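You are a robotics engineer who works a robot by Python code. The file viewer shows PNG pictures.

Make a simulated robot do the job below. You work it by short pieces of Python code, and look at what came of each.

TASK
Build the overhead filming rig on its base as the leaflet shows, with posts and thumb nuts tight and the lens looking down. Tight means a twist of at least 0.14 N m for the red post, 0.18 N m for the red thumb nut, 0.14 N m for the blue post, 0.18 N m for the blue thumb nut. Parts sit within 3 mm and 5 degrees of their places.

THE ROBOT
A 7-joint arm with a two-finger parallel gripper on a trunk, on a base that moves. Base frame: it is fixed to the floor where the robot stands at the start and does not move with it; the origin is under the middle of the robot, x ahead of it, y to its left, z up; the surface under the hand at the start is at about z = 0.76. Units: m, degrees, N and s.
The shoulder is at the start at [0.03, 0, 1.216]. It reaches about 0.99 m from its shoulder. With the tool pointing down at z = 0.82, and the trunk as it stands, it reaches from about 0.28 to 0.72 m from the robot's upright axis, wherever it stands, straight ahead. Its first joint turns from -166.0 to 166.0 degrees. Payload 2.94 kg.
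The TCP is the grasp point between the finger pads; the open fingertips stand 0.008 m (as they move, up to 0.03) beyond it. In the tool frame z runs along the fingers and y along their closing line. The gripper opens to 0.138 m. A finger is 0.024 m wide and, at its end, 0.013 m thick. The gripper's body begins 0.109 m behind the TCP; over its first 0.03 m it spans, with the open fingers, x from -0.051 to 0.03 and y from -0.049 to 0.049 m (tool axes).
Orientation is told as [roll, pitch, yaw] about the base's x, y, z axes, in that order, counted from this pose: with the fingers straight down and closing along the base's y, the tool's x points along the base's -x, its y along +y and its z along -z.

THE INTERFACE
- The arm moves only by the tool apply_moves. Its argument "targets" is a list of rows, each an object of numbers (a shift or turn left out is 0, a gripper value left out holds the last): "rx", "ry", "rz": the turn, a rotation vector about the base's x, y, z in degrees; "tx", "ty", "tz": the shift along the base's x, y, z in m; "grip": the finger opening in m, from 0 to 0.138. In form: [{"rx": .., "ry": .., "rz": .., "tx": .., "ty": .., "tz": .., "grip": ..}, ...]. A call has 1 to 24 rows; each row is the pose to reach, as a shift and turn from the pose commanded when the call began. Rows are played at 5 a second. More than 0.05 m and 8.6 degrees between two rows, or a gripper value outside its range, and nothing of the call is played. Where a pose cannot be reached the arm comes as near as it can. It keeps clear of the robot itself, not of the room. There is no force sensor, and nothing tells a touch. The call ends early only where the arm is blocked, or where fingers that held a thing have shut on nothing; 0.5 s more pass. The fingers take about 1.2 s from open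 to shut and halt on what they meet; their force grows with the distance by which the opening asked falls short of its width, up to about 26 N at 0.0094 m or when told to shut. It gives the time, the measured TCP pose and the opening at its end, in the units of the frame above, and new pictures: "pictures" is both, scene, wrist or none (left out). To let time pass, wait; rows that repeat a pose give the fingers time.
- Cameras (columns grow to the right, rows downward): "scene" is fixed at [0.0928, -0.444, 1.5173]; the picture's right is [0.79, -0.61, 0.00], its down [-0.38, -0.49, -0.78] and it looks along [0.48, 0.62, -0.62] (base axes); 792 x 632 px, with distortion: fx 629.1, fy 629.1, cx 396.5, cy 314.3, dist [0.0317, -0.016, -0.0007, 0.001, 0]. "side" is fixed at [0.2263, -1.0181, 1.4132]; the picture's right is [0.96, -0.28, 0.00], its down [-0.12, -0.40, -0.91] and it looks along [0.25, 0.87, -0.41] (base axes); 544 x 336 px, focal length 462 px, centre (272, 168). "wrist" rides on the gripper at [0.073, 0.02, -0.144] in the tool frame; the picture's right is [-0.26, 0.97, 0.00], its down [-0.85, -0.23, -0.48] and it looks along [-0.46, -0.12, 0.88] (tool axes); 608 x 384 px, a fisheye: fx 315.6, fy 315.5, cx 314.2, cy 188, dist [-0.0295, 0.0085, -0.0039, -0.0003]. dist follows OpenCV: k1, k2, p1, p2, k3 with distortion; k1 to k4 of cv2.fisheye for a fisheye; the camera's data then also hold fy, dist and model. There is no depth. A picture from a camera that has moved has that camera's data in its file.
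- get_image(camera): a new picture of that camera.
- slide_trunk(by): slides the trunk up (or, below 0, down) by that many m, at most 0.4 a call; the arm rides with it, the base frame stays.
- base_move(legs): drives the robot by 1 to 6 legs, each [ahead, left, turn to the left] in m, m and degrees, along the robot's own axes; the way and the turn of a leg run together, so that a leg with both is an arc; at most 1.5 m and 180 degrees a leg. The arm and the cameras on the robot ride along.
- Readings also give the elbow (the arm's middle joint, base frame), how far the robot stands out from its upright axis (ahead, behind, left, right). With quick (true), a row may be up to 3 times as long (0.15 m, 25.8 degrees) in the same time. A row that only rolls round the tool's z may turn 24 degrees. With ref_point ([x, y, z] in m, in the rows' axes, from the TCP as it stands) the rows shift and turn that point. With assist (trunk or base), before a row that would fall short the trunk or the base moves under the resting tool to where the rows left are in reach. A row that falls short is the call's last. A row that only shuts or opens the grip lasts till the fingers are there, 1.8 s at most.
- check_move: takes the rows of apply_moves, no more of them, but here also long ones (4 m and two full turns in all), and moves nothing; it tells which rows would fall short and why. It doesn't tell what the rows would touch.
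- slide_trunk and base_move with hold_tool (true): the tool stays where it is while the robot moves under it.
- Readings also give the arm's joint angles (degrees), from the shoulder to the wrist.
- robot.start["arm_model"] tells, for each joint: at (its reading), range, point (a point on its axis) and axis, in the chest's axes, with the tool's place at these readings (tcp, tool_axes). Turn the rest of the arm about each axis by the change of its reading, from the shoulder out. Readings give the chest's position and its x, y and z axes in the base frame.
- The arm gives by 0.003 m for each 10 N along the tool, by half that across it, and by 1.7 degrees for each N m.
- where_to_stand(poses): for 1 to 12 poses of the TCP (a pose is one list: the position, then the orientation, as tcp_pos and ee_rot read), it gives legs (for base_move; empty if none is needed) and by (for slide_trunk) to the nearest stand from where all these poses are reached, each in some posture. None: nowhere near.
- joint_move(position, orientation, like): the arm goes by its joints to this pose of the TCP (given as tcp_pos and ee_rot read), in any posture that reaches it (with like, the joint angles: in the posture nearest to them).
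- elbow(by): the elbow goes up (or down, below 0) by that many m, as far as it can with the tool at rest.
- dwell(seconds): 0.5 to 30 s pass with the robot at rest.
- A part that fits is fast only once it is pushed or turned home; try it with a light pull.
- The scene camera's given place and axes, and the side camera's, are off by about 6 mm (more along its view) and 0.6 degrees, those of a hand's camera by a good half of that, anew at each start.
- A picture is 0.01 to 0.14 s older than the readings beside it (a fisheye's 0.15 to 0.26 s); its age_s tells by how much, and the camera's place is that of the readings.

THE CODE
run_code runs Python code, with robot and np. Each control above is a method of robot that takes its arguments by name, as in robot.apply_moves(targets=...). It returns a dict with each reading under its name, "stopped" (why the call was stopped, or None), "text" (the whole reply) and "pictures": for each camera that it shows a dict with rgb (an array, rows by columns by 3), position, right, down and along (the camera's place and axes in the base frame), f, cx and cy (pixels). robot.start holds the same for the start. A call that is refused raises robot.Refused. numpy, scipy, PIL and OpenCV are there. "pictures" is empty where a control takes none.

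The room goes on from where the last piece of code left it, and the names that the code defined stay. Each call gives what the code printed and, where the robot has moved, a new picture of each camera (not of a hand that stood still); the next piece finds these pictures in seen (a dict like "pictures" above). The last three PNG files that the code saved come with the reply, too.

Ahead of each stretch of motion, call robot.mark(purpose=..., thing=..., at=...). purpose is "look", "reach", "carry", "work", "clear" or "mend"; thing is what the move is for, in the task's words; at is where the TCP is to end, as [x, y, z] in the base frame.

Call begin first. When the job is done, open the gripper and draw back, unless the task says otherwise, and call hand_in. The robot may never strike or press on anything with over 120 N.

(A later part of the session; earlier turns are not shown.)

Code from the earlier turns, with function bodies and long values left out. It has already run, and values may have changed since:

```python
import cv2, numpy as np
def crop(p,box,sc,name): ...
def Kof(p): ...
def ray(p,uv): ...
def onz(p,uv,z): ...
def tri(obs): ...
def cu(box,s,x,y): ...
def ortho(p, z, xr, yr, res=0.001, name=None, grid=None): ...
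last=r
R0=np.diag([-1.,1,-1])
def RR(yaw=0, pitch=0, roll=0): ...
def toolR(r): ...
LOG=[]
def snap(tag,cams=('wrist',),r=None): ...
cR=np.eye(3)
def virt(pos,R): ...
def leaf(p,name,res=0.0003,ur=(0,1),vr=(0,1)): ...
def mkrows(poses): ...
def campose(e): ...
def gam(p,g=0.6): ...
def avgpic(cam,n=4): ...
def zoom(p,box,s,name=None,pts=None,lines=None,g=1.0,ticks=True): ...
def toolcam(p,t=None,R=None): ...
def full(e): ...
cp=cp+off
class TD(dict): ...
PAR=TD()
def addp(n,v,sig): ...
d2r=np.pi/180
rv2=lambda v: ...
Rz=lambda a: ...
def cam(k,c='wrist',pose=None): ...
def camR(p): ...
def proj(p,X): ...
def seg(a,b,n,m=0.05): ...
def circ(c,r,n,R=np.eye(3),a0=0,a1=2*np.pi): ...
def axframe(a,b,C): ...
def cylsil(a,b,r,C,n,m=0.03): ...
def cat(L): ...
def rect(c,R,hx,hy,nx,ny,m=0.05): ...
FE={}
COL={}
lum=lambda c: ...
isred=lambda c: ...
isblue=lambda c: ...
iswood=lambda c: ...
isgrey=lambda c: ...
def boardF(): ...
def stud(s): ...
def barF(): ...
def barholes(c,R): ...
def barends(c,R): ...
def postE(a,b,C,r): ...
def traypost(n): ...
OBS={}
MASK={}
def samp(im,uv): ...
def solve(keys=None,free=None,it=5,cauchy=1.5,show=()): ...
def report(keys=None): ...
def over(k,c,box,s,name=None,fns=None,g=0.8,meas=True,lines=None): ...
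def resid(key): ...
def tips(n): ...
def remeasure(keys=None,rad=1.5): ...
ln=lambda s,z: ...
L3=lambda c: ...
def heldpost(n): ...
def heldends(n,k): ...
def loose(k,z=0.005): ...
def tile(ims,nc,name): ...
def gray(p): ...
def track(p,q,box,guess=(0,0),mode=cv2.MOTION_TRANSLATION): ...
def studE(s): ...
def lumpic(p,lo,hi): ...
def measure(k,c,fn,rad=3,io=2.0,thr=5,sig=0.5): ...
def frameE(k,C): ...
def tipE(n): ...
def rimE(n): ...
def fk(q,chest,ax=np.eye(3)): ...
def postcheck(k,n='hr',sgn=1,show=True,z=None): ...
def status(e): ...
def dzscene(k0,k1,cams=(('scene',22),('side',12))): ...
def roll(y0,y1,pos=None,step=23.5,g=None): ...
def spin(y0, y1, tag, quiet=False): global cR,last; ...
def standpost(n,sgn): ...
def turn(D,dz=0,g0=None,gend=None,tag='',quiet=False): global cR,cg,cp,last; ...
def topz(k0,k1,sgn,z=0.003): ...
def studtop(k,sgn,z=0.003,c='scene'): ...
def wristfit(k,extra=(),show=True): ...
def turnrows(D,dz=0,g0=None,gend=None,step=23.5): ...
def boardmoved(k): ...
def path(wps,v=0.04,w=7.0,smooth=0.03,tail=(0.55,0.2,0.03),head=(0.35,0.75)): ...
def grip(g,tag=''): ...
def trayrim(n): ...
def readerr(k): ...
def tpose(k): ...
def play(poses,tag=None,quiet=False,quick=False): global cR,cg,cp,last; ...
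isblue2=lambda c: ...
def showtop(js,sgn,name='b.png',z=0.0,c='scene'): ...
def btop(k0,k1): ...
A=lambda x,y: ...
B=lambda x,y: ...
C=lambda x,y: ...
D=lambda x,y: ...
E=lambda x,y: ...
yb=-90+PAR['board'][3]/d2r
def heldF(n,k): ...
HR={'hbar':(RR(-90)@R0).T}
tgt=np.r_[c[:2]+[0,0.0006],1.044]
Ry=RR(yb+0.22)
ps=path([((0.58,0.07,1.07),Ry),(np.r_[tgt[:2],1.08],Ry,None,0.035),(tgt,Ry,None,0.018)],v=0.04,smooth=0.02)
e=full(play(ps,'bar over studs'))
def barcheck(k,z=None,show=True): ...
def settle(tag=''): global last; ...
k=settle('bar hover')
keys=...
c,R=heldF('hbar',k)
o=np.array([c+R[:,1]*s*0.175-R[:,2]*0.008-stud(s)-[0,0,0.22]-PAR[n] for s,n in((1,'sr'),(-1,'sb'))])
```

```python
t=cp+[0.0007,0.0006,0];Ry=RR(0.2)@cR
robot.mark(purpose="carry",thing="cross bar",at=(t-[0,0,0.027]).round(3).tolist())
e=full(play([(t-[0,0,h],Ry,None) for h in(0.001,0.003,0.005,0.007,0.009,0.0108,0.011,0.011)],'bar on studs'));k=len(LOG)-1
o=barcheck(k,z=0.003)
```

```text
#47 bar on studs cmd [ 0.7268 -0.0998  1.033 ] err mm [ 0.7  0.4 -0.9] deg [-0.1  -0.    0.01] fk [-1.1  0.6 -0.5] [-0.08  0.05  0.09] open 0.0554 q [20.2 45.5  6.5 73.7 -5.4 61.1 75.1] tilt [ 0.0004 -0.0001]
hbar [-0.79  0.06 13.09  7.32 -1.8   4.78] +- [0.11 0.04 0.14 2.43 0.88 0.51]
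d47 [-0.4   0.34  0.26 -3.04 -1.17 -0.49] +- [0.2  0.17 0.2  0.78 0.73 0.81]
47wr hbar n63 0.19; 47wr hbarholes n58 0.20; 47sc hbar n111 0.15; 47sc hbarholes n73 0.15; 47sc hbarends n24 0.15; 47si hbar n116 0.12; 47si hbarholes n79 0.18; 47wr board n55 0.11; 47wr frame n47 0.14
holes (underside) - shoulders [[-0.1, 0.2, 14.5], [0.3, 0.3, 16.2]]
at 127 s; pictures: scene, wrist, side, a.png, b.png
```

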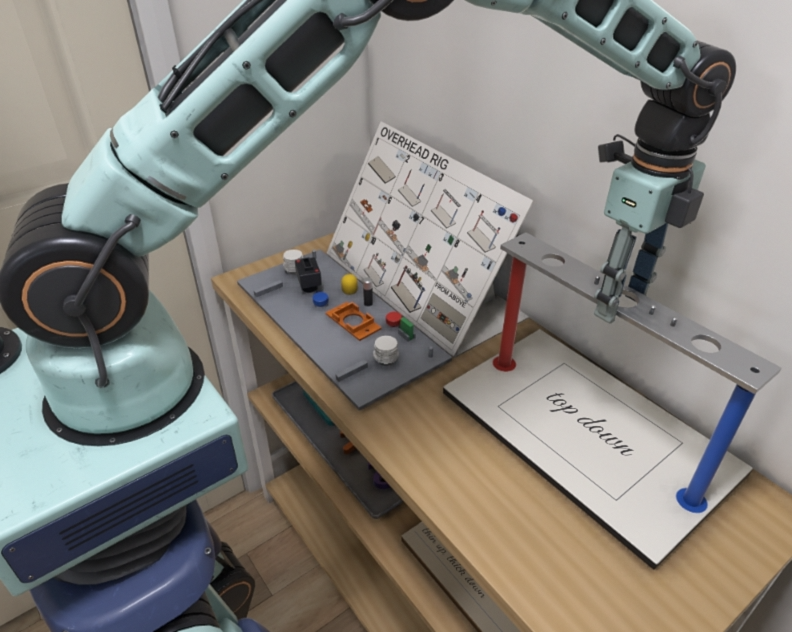

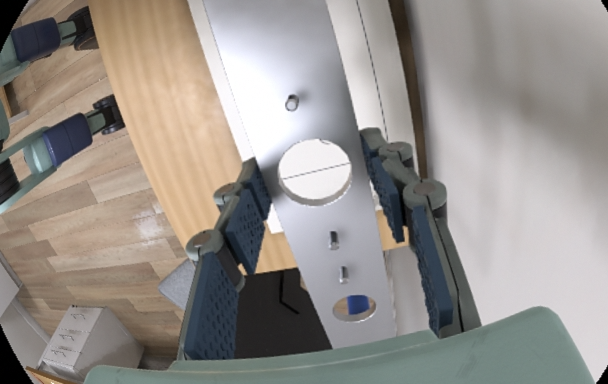

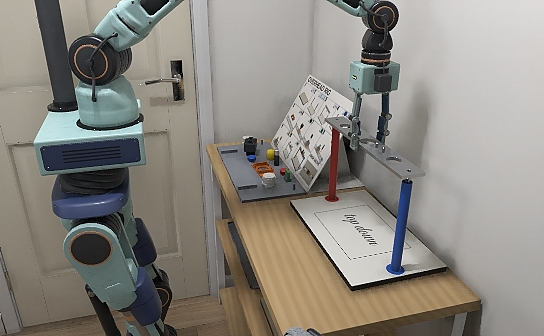

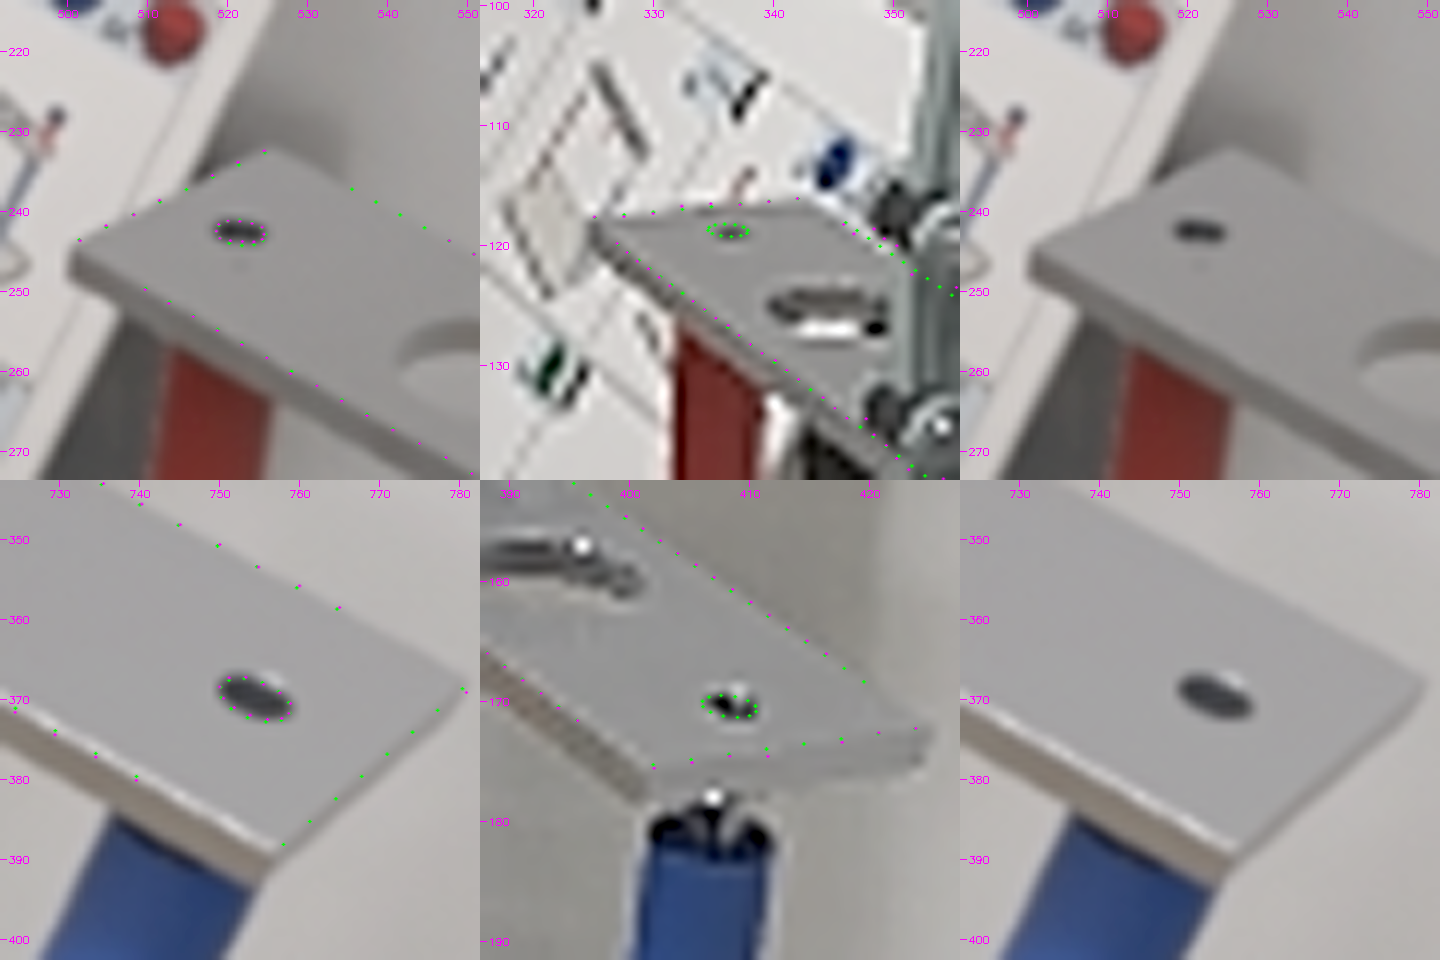

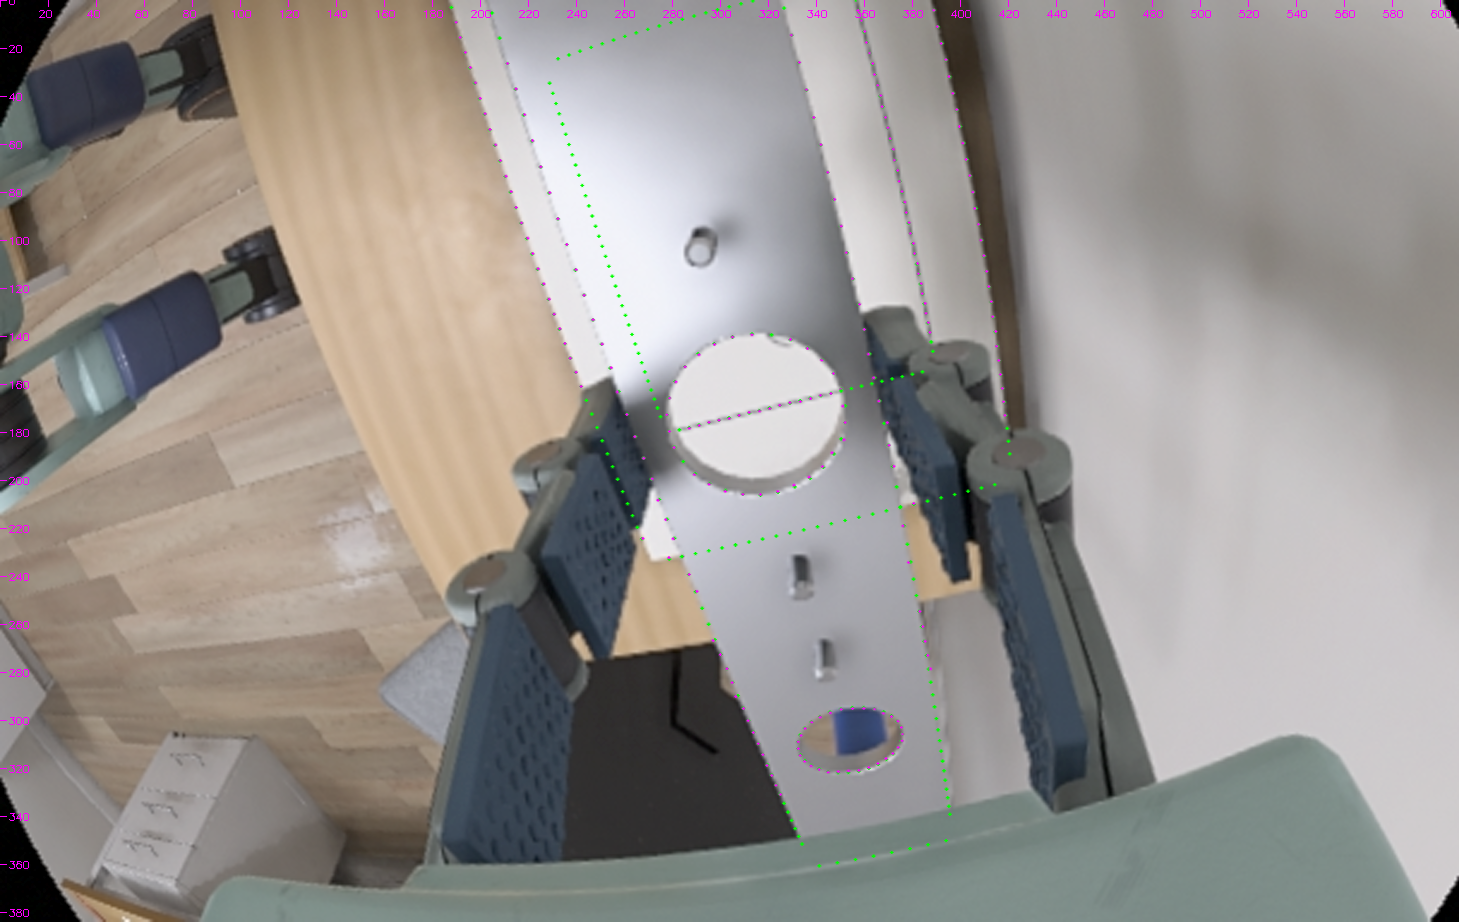

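```python
t=cp.copy()
e=full(play([(t-[0,0,h],Ry,None) for h in(0.003,0.007,0.011,0.015,0.018,0.019,0.019)],'bar seated'));k=len(LOG)-1
o=barcheck(k,z=0.004)
```

```text
#48 bar seated cmd [ 0.7268 -0.0998  1.014 ] err mm [0.7 0.1 8.4] deg [-0.49 -0.32 -0.09] fk [ 0.5 -0.1  8.2] [-0.54 -0.28 -0.02] open 0.0554 q [20.8 46.4  7.7 74.3 -7.  59.4 76.3] tilt [-0.0011  0.0003]
hbar [ -0.69   0.05  13.05   2.14 -10.61   4.81] +- [0.11 0.04 0.14 2.47 0.9  0.51]
d48 [ -0.02   0.59   7.41 -10.24  -5.47  -0.96] +- [0.19 0.17 0.2  0.78 0.75 0.81]
48wr hbar n69 0.26; 48wr hbarholes n59 0.24; 48sc hbar n112 0.13; 48sc hbarholes n68 0.18; 48sc hbarends n8 0.39; 48si hbar n117 0.10; 48si hbarholes n75 0.18; 48wr board n56 0.08; 48wr frame n45 0.13
holes (underside) - shoulders [[0.5, 0.3, -0.1], [0.7, 0.5, 7.2]]
at 128 s; pictures: scene, wrist, side, a.png, b.png
```

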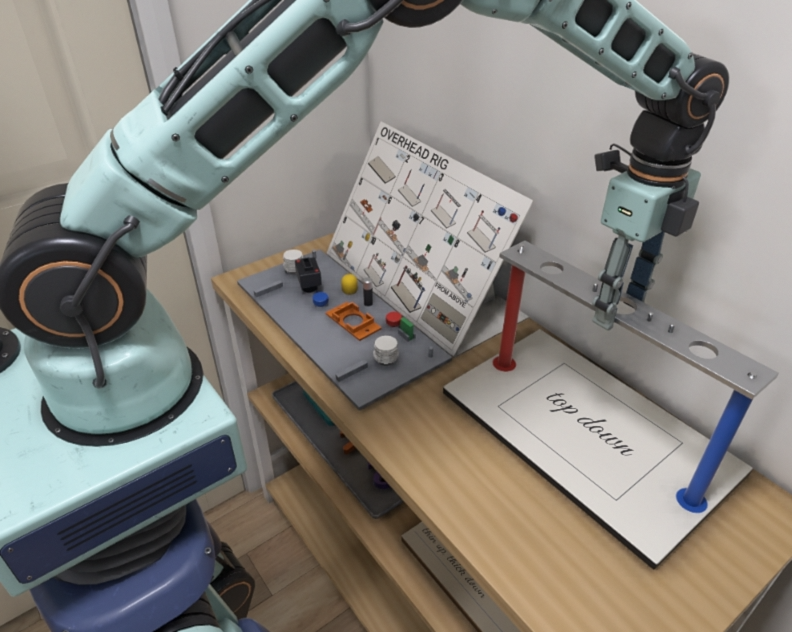

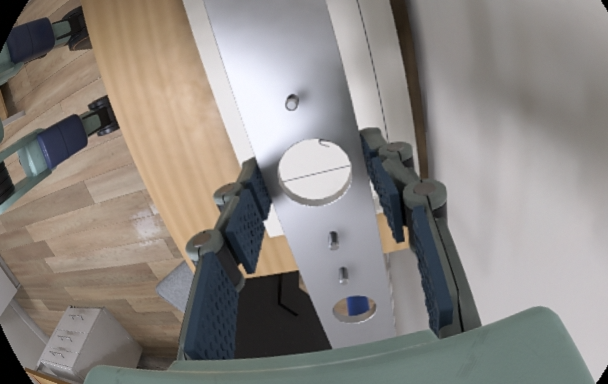

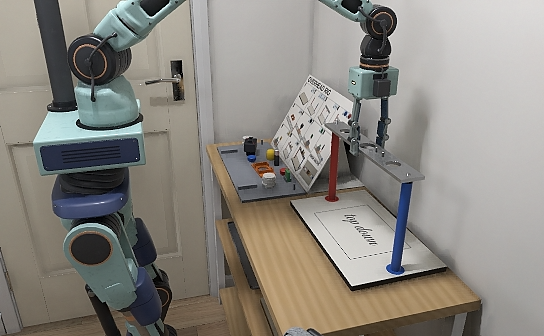

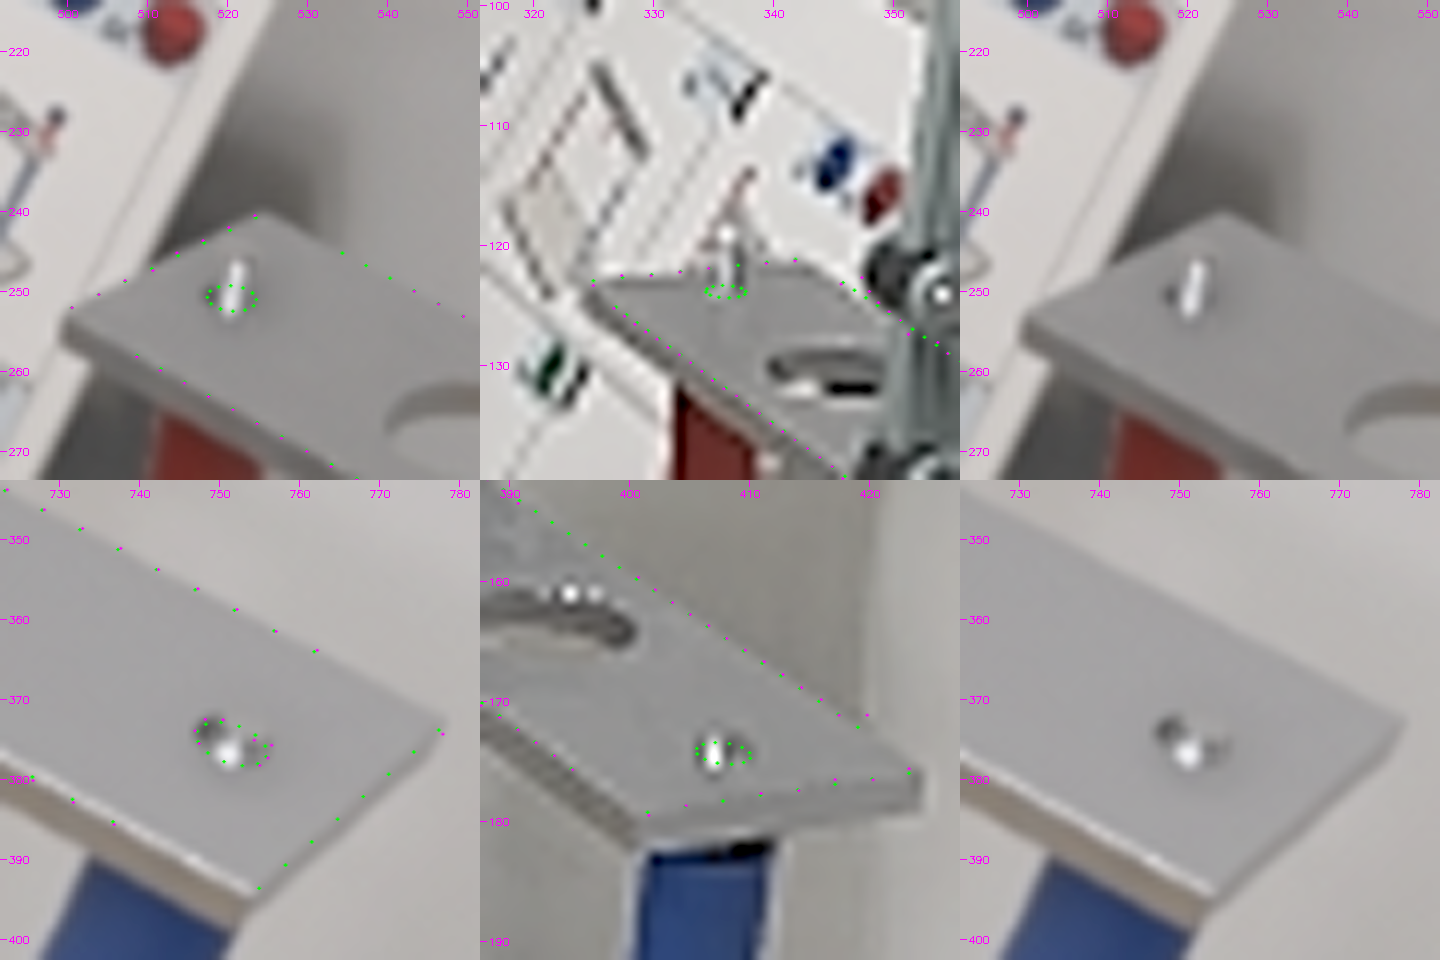

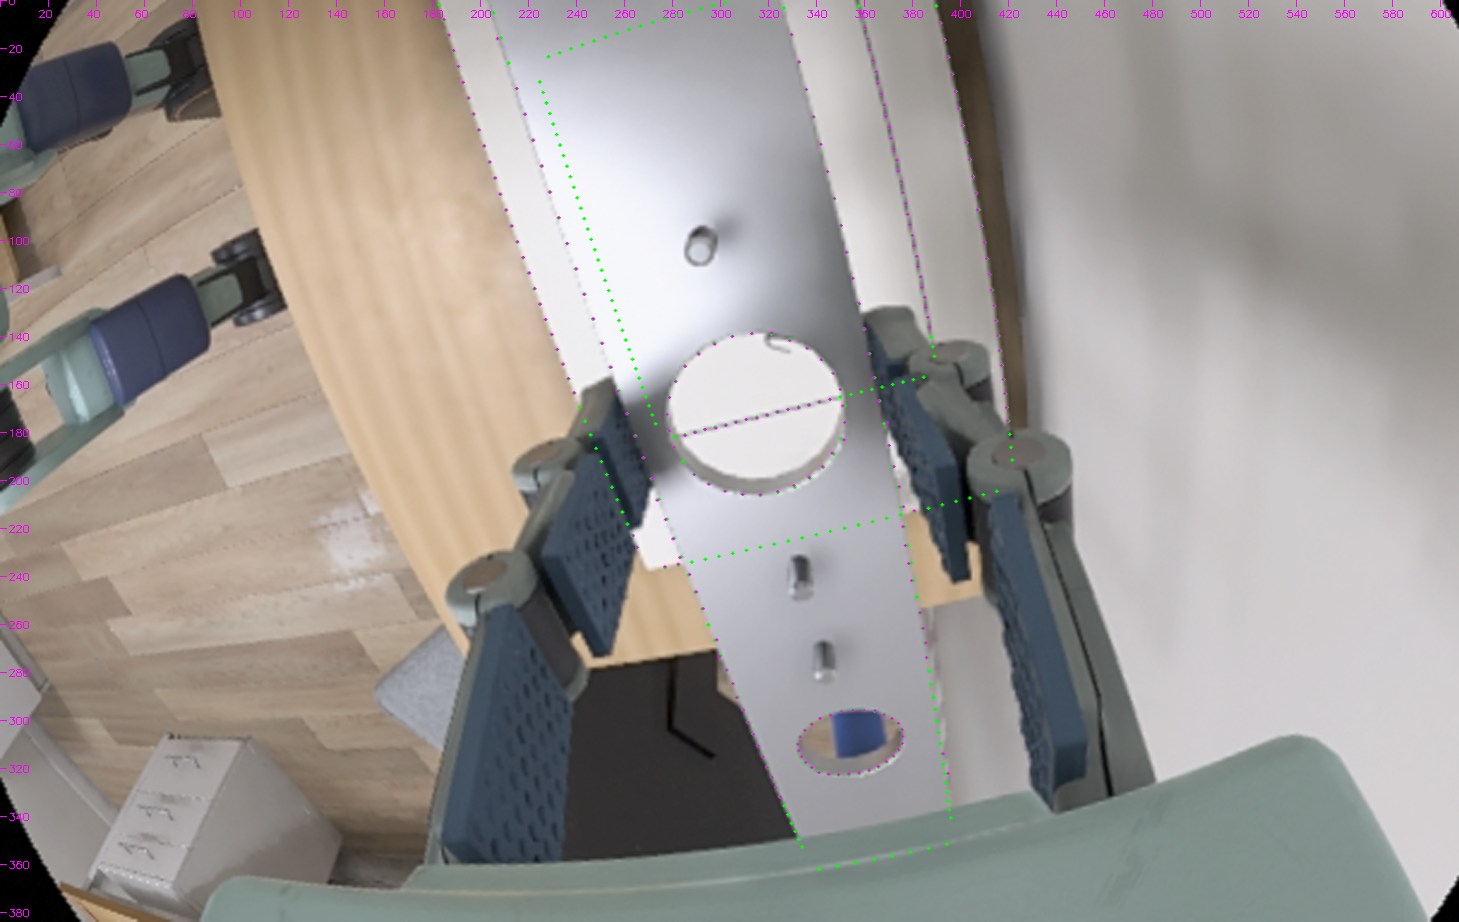

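```python
t=cp+[-0.0006,-0.0006,0];R2=RR(roll=0.5)@Ry
robot.mark(purpose="work",thing="cross bar",at=(t+[0,0,0.002]).round(3).tolist())
e=full(play([(cp+[0,0,0.007],Ry,None),(t+[0,0,0.0075],Ry,None),(t+[0,0,0.006],R2,None),(t+[0,0,0.004],R2,None),(t+[0,0,0.002],R2,None),(t+[0,0,0.002],R2,None)],'bar seated'));k=len(LOG)-1
o=barcheck(k,z=0.004)
```

```text
#49 bar seated cmd [ 0.7262 -0.1004  1.016 ] err mm [1.4 0.3 6.4] deg [-0.39 -0.4  -0.09] fk [0.9 1.  5.3] [-0.19 -0.29 -0.08] open 0.0554 q [21.3 46.6  8.  74.1 -6.3 59.6 75.7] tilt [-0.0009  0.0004]
hbar [ -0.58   0.05  12.91   0.9  -23.47   4.89] +- [0.11 0.04 0.14 2.48 0.9  0.52]
d49 [ 0.75  0.93  5.26 -6.07 -6.68 -2.07] +- [0.19 0.17 0.2  0.78 0.75 0.81]
49wr hbar n68 0.25; 49wr hbarholes n59 0.26; 49sc hbar n114 0.14; 49sc hbarholes n69 0.16; 49sc hbarends n7 0.30; 49si hbar n117 0.11; 49si hbarholes n77 0.18; 49wr board n57 0.08; 49wr frame n44 0.14
holes (underside) - shoulders [[0.9, 0.3, -0.1], [0.7, 0.5, 7.2]]
at 130 s; pictures: scene, wrist, side, a.png, b.png
```

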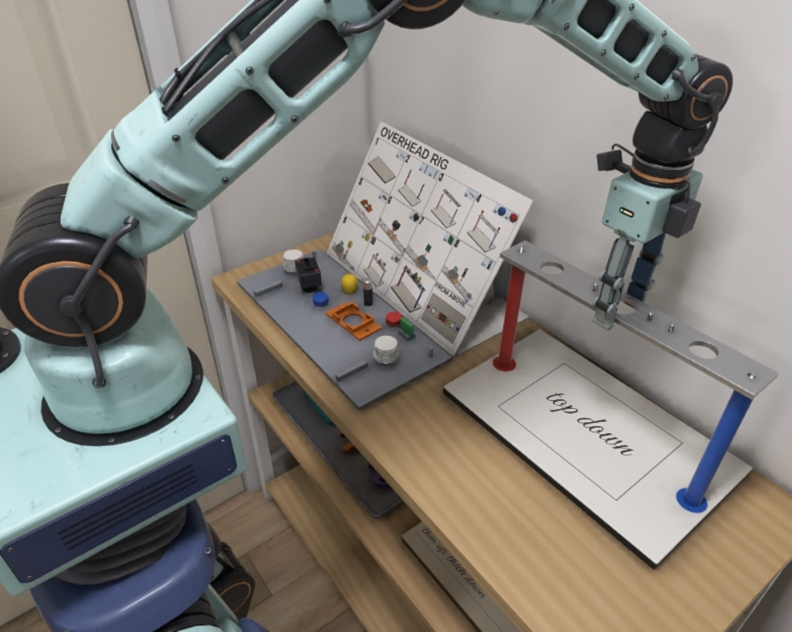

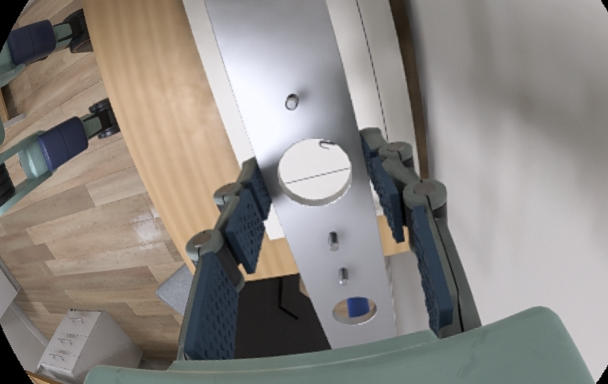

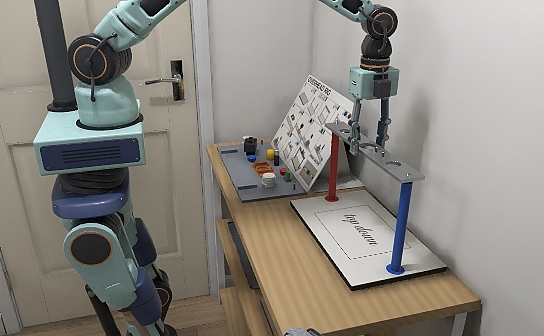

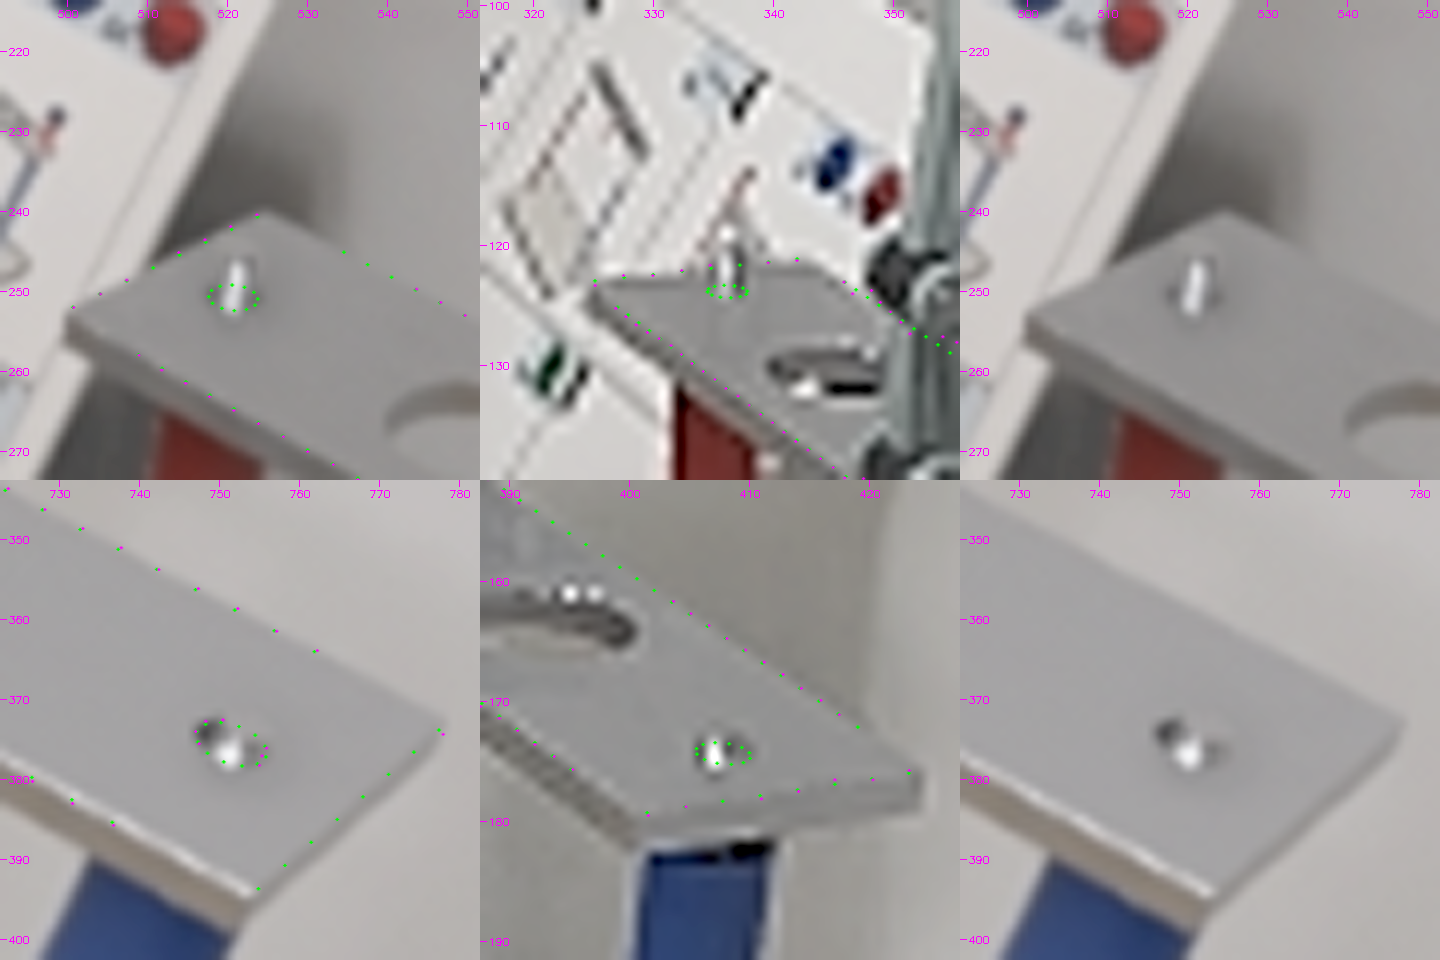

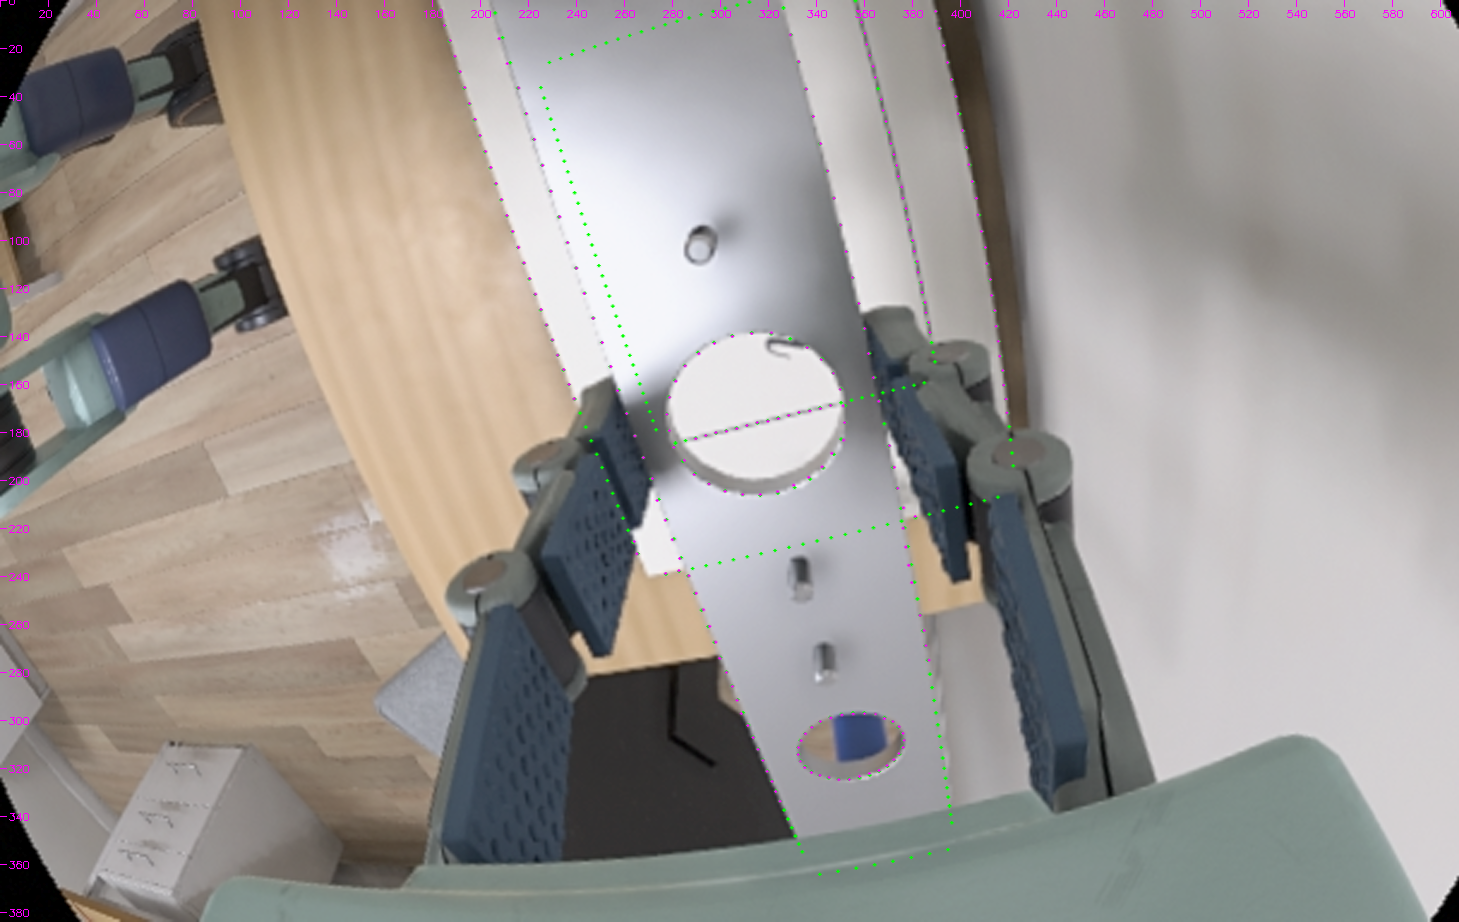

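```python
t=np.array([0.7263,-0.1008,1.0285]);R3=RR(roll=1.5)@Ry
robot.mark(purpose="mend",thing="cross bar",at=t.round(3).tolist())
e=full(play([(np.r_[cp[:2],1.021],R2,None),(np.r_[t[:2],1.025],RR(roll=0.9)@Ry,None),(t,R3,None),(t,R3,None),(t,R3,None)],'bar raised'));k=len(LOG)-1
o=barcheck(k,z=0.003)
```

```text
#50 bar raised cmd [ 0.7263 -0.1008  1.0285] err mm [-0.6 -0.7 -0.2] deg [ 0.01 -0.15 -0.1 ] fk [-1.7  0.1  0.1] [-0.02  0.08 -0.04] open 0.0554 q [22.2 46.2  8.5 73.4 -5.4 61.3 74.6] tilt [ 0.0004 -0.0001]
hbar [ -0.57   0.05  12.97   1.   -25.9    4.72] +- [0.11 0.04 0.14 2.46 0.9  0.52]
d50 [-0.56  0.24 -0.17 -0.34 -0.24 -1.56] +- [0.19 0.17 0.2  0.78 0.73 0.8 ]
50wr hbar n66 0.20; 50wr hbarholes n59 0.26; 50sc hbar n113 0.15; 50sc hbarholes n75 0.18; 50sc hbarends n18 0.33; 50si hbar n118 0.12; 50si hbarholes n78 0.20; 50wr board n57 0.15; 50wr frame n47 0.11
holes (underside) - shoulders [[-0.6, -0.2, 10.5], [-0.6, -0.1, 10.5]]
at 131 s; pictures: scene, wrist, side, a.png, b.png
```

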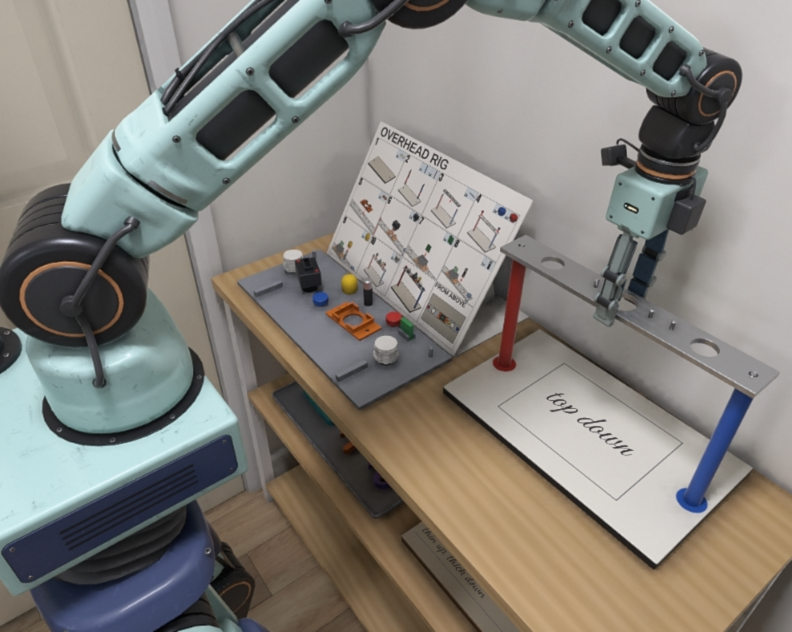

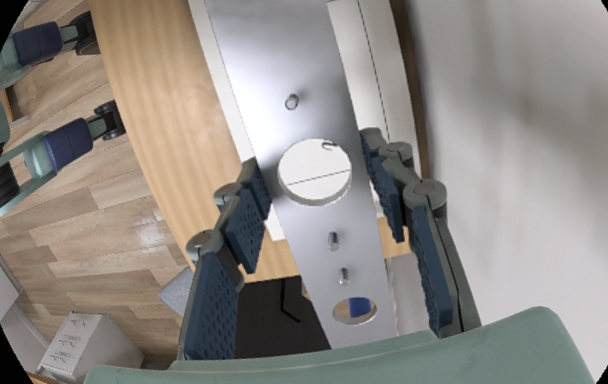

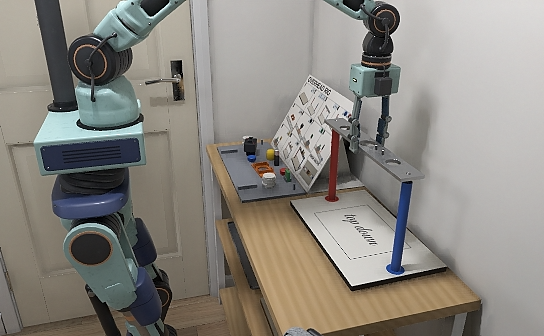

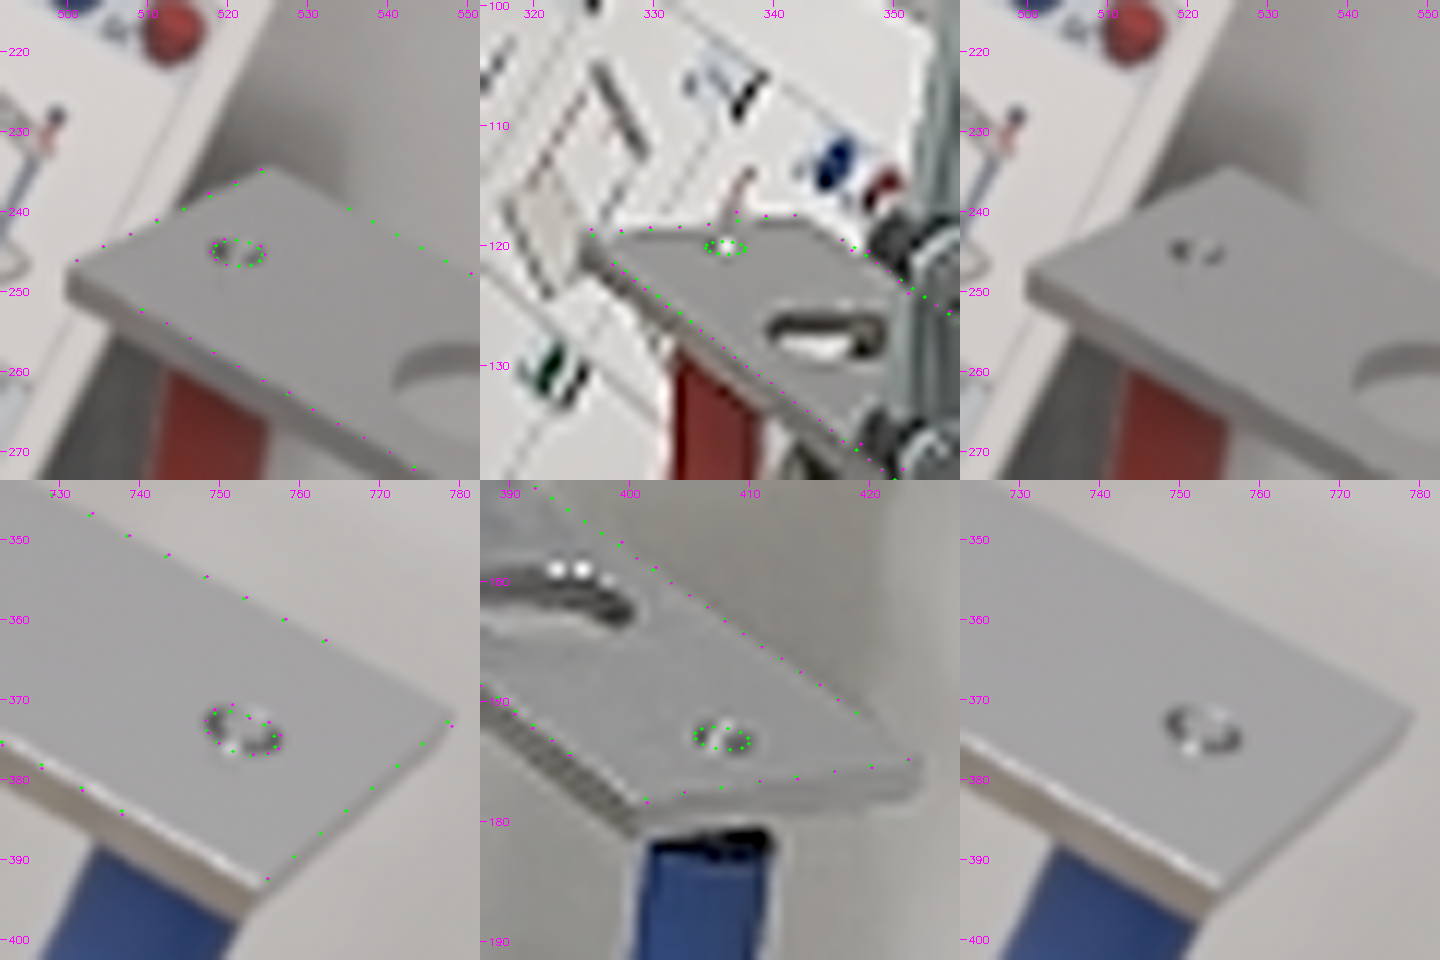

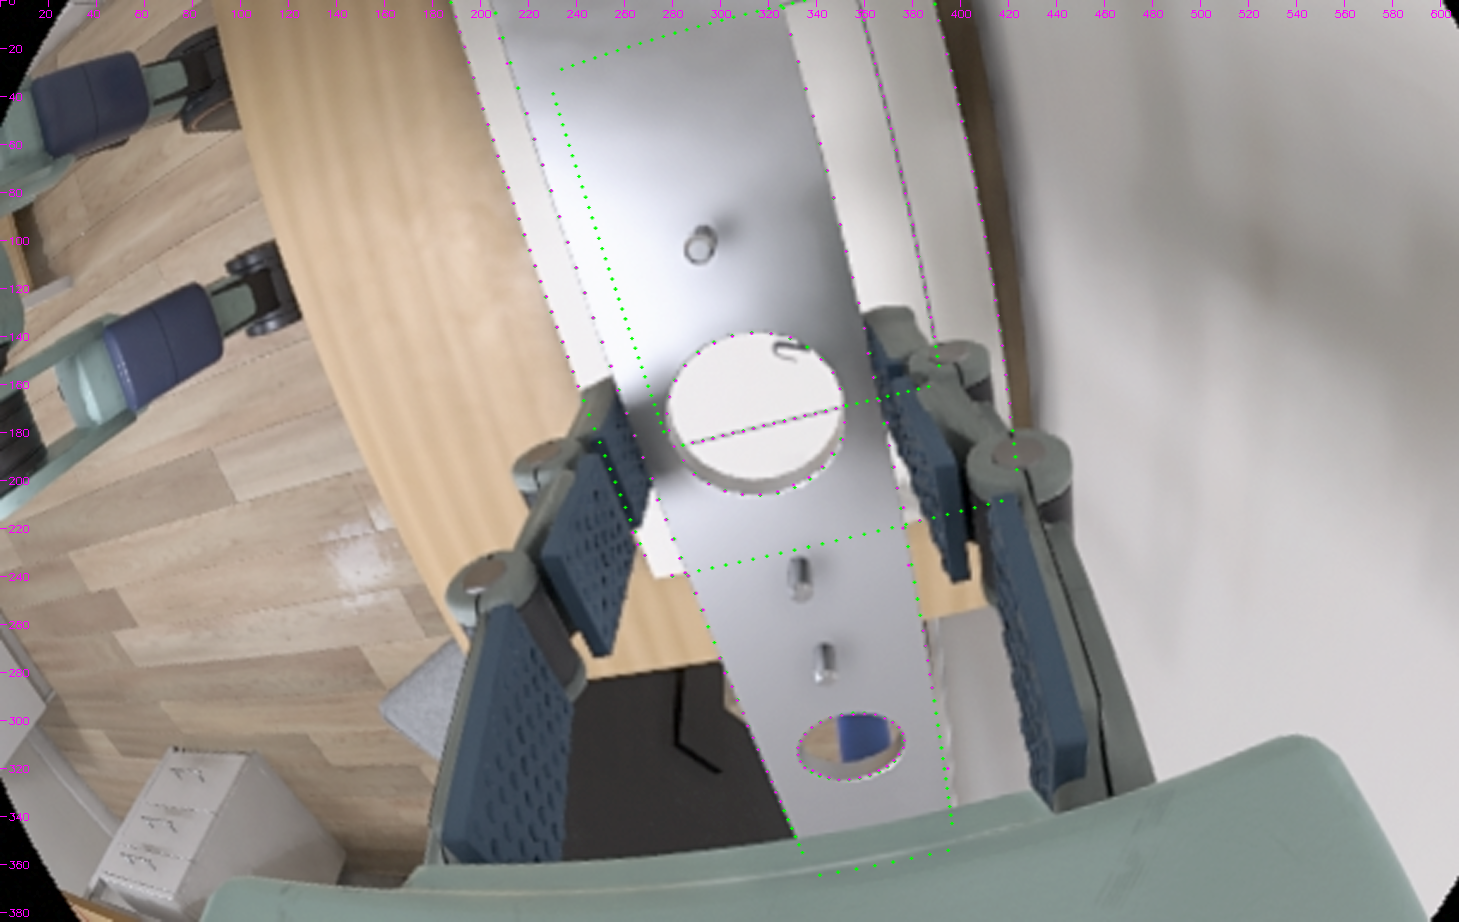

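```python
t=cp+[0.0002,0,0]
robot.mark(purpose="carry",thing="cross bar",at=(t-[0,0,0.012]).round(3).tolist())
e=full(play([(t-[0,0,h],R3,None) for h in(0.0015,0.003,0.005,0.007,0.0085,0.009,0.009)],'bar lowered'));k=len(LOG)-1
o=barcheck(k,z=0.003,show=False)
if o[:,2].max()<0.0045:
    e=full(play([(t-[0,0,h],R3,None) for h in(0.012,0.0145,0.015,0.015)],'bar pressed'));k=len(LOG)-1
    o=barcheck(k,z=0.004)
```

```text
#51 bar lowered cmd [ 0.7265 -0.1008  1.0195] err mm [ 0.3 -1.1  2.6] deg [-0.59 -0.17  0.  ] fk [-0.5 -0.6  2.5] [-0.57 -0.17 -0.05] open 0.0554 q [21.8 46.6  8.1 73.8 -5.7 60.1 74.9] tilt [0.0002 0.    ]
hbar [ -0.56   0.04  13.01   0.13 -36.86   4.21] +- [0.11 0.04 0.14 2.47 0.91 0.52]
d51 [ -0.34   0.11   2.   -10.22  -3.15  -0.16] +- [0.19 0.18 0.2  0.79 0.75 0.79]
51wr hbar n69 0.33; 51wr hbarholes n60 0.27; 51sc hbar n112 0.15; 51sc hbarholes n73 0.16; 51sc hbarends n7 0.56; 51si hbar n120 0.10; 51si hbarholes n80 0.20; 51wr board n57 0.11; 51wr frame n43 0.14
holes (underside) - shoulders [[-0.5, -0.7, -0.0], [0.3, -0.5, 7.3]]
at 132 s; pictures: scene, wrist, side
```

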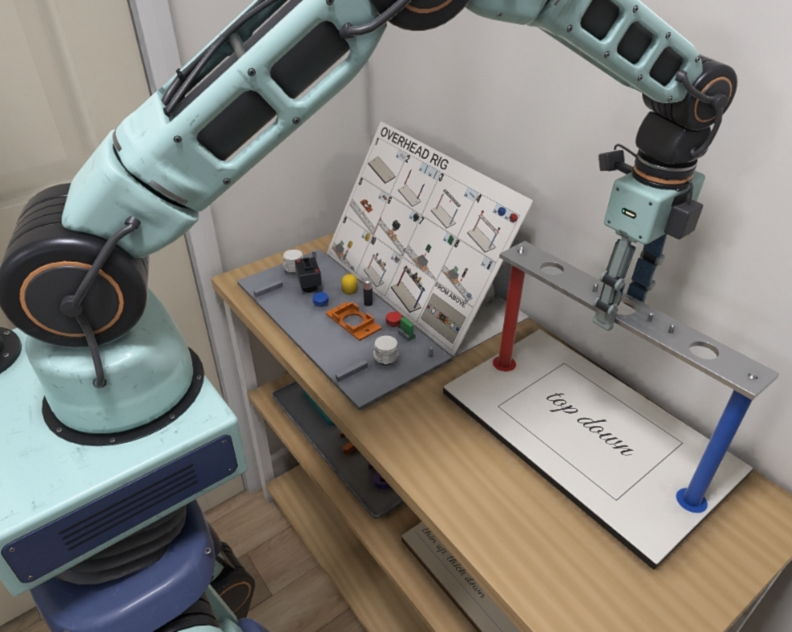

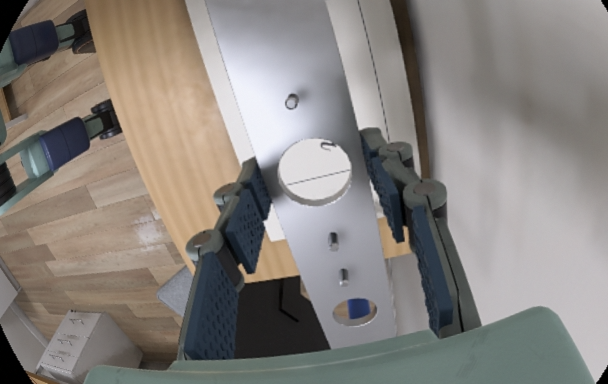

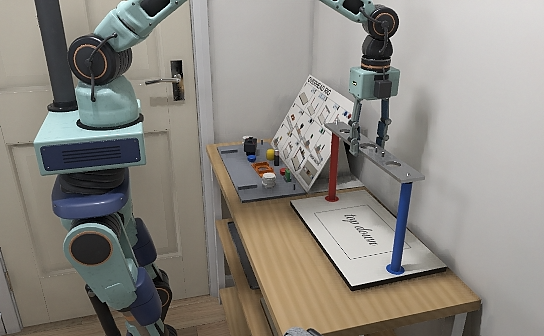

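```python
robot.mark(purpose="clear",thing="cross bar",at=[0.7265,-0.1008,1.07])
play([(cp+[0,0,0.0015],R3,None)],quiet=True);LOG.pop()
e=grip(0.07,'bar released');k=len(LOG)-1
addp('rbar',[0,0,0.0036,-0.02,0,0],[.001,.001,.005,.03,.01,.004])
def rbarF():
    c,R=boardF();h=PAR['rbar'];return c+h[:3]+[0,0,0.228],R@rv2(h[3:])
FE['rbar']=lambda k,C:rect(*rbarF(),*PAR['barsz'][:2],8,60);COL['rbar']=COL['hbar']
FE['rbarholes']=lambda k,C:barholes(*rbarF());COL['rbarholes']=COL['hbarholes']
def rbarcheck(k,cams=('scene','side')):
    keys=[(k,c_,f) for c_ in cams for f in('rbar','rbarholes')];best=None
    for h in(0,0.0036,0.0072):
        PAR['rbar']=np.array([0,0,h/2,-h/0.35,0,0])
        for rad in(2.5,1.5):
            for q in keys: measure(*q,rad)
            solve(keys,['rbar'],cauchy=rad)
        sc_=sum((np.abs(resid(q))<0.8).sum() for q in keys if q in OBS)
        if best is None or sc_>best[0]: best=(sc_,PAR['rbar'].copy())
    PAR['rbar']=best[1]
    for q in keys: OBS.pop(q,None)
    c,R=rbarF();o=np.array([c+R[:,1]*s*0.175-R[:,2]*0.008-stud(s)-[0,0,0.22] for s in(1,-1)]);print('inliers',best[0],'holes - shoulders',(o*1e3).round(1).tolist());return o
rbarcheck(k)
s=stud(-1);t=np.r_[s[:2]+[0,0.002],1.044];Rp=RR(yb)
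robot.mark(purpose="work",thing="cross bar",at=np.r_[t[:2],1.032].round(3).tolist())
ps=path([(cp+[0,0,0.055],Rp,None,0.025),(np.r_[t[:2],1.075],Rp,0.02),(t,Rp,None,0.018)],smooth=0.015,tail=(0.5,0.25))
ps+=[(np.r_[t[:2],z],Rp,None) for z in(1.041,1.038,1.0355,1.034,1.034)]
e=full(play(ps,'press blue end'));k=len(LOG)-1
rbarcheck(k)
tile([zoom(LOG[k]['scene'],(700,310,792,420),7,g=.8),zoom(LOG[k]['side'],(375,135,440,205),11,g=.8)],2,'a.png')
```

```text
#52 bar released cmd [ 0.7265 -0.1008  1.021 ] err mm [ 0.4 -0.9  1. ] deg [0.1  0.15 0.01] fk [-0.5  0.5  0.5] [0.12 0.13 0.01] open 0.0701 q [22.1 47.   8.4 73.2 -5.3 60.8 74.5] tilt [0. 0.]
inliers 314 holes - shoulders [[-0.3, -0.4, -0.1], [0.4, -0.3, 7.1]]
#53 press blue end cmd [ 0.7307 -0.2736  1.034 ] err mm [-1.5  0.5  1. ] deg [ 0.    0.   -0.07] fk [-0.7  0.5 -0.1] [ 0.04  0.03 -0.1 ] open 0.0205 q [32.4 60.4  4.9 44.8 -4.4 75.  59.9] tilt [-0.0002  0.0001]
inliers 347 holes - shoulders [[-0.1, -0.4, -0.7], [0.4, -0.3, 0.1]]
at 137 s; pictures: scene, wrist, side, a.png
```

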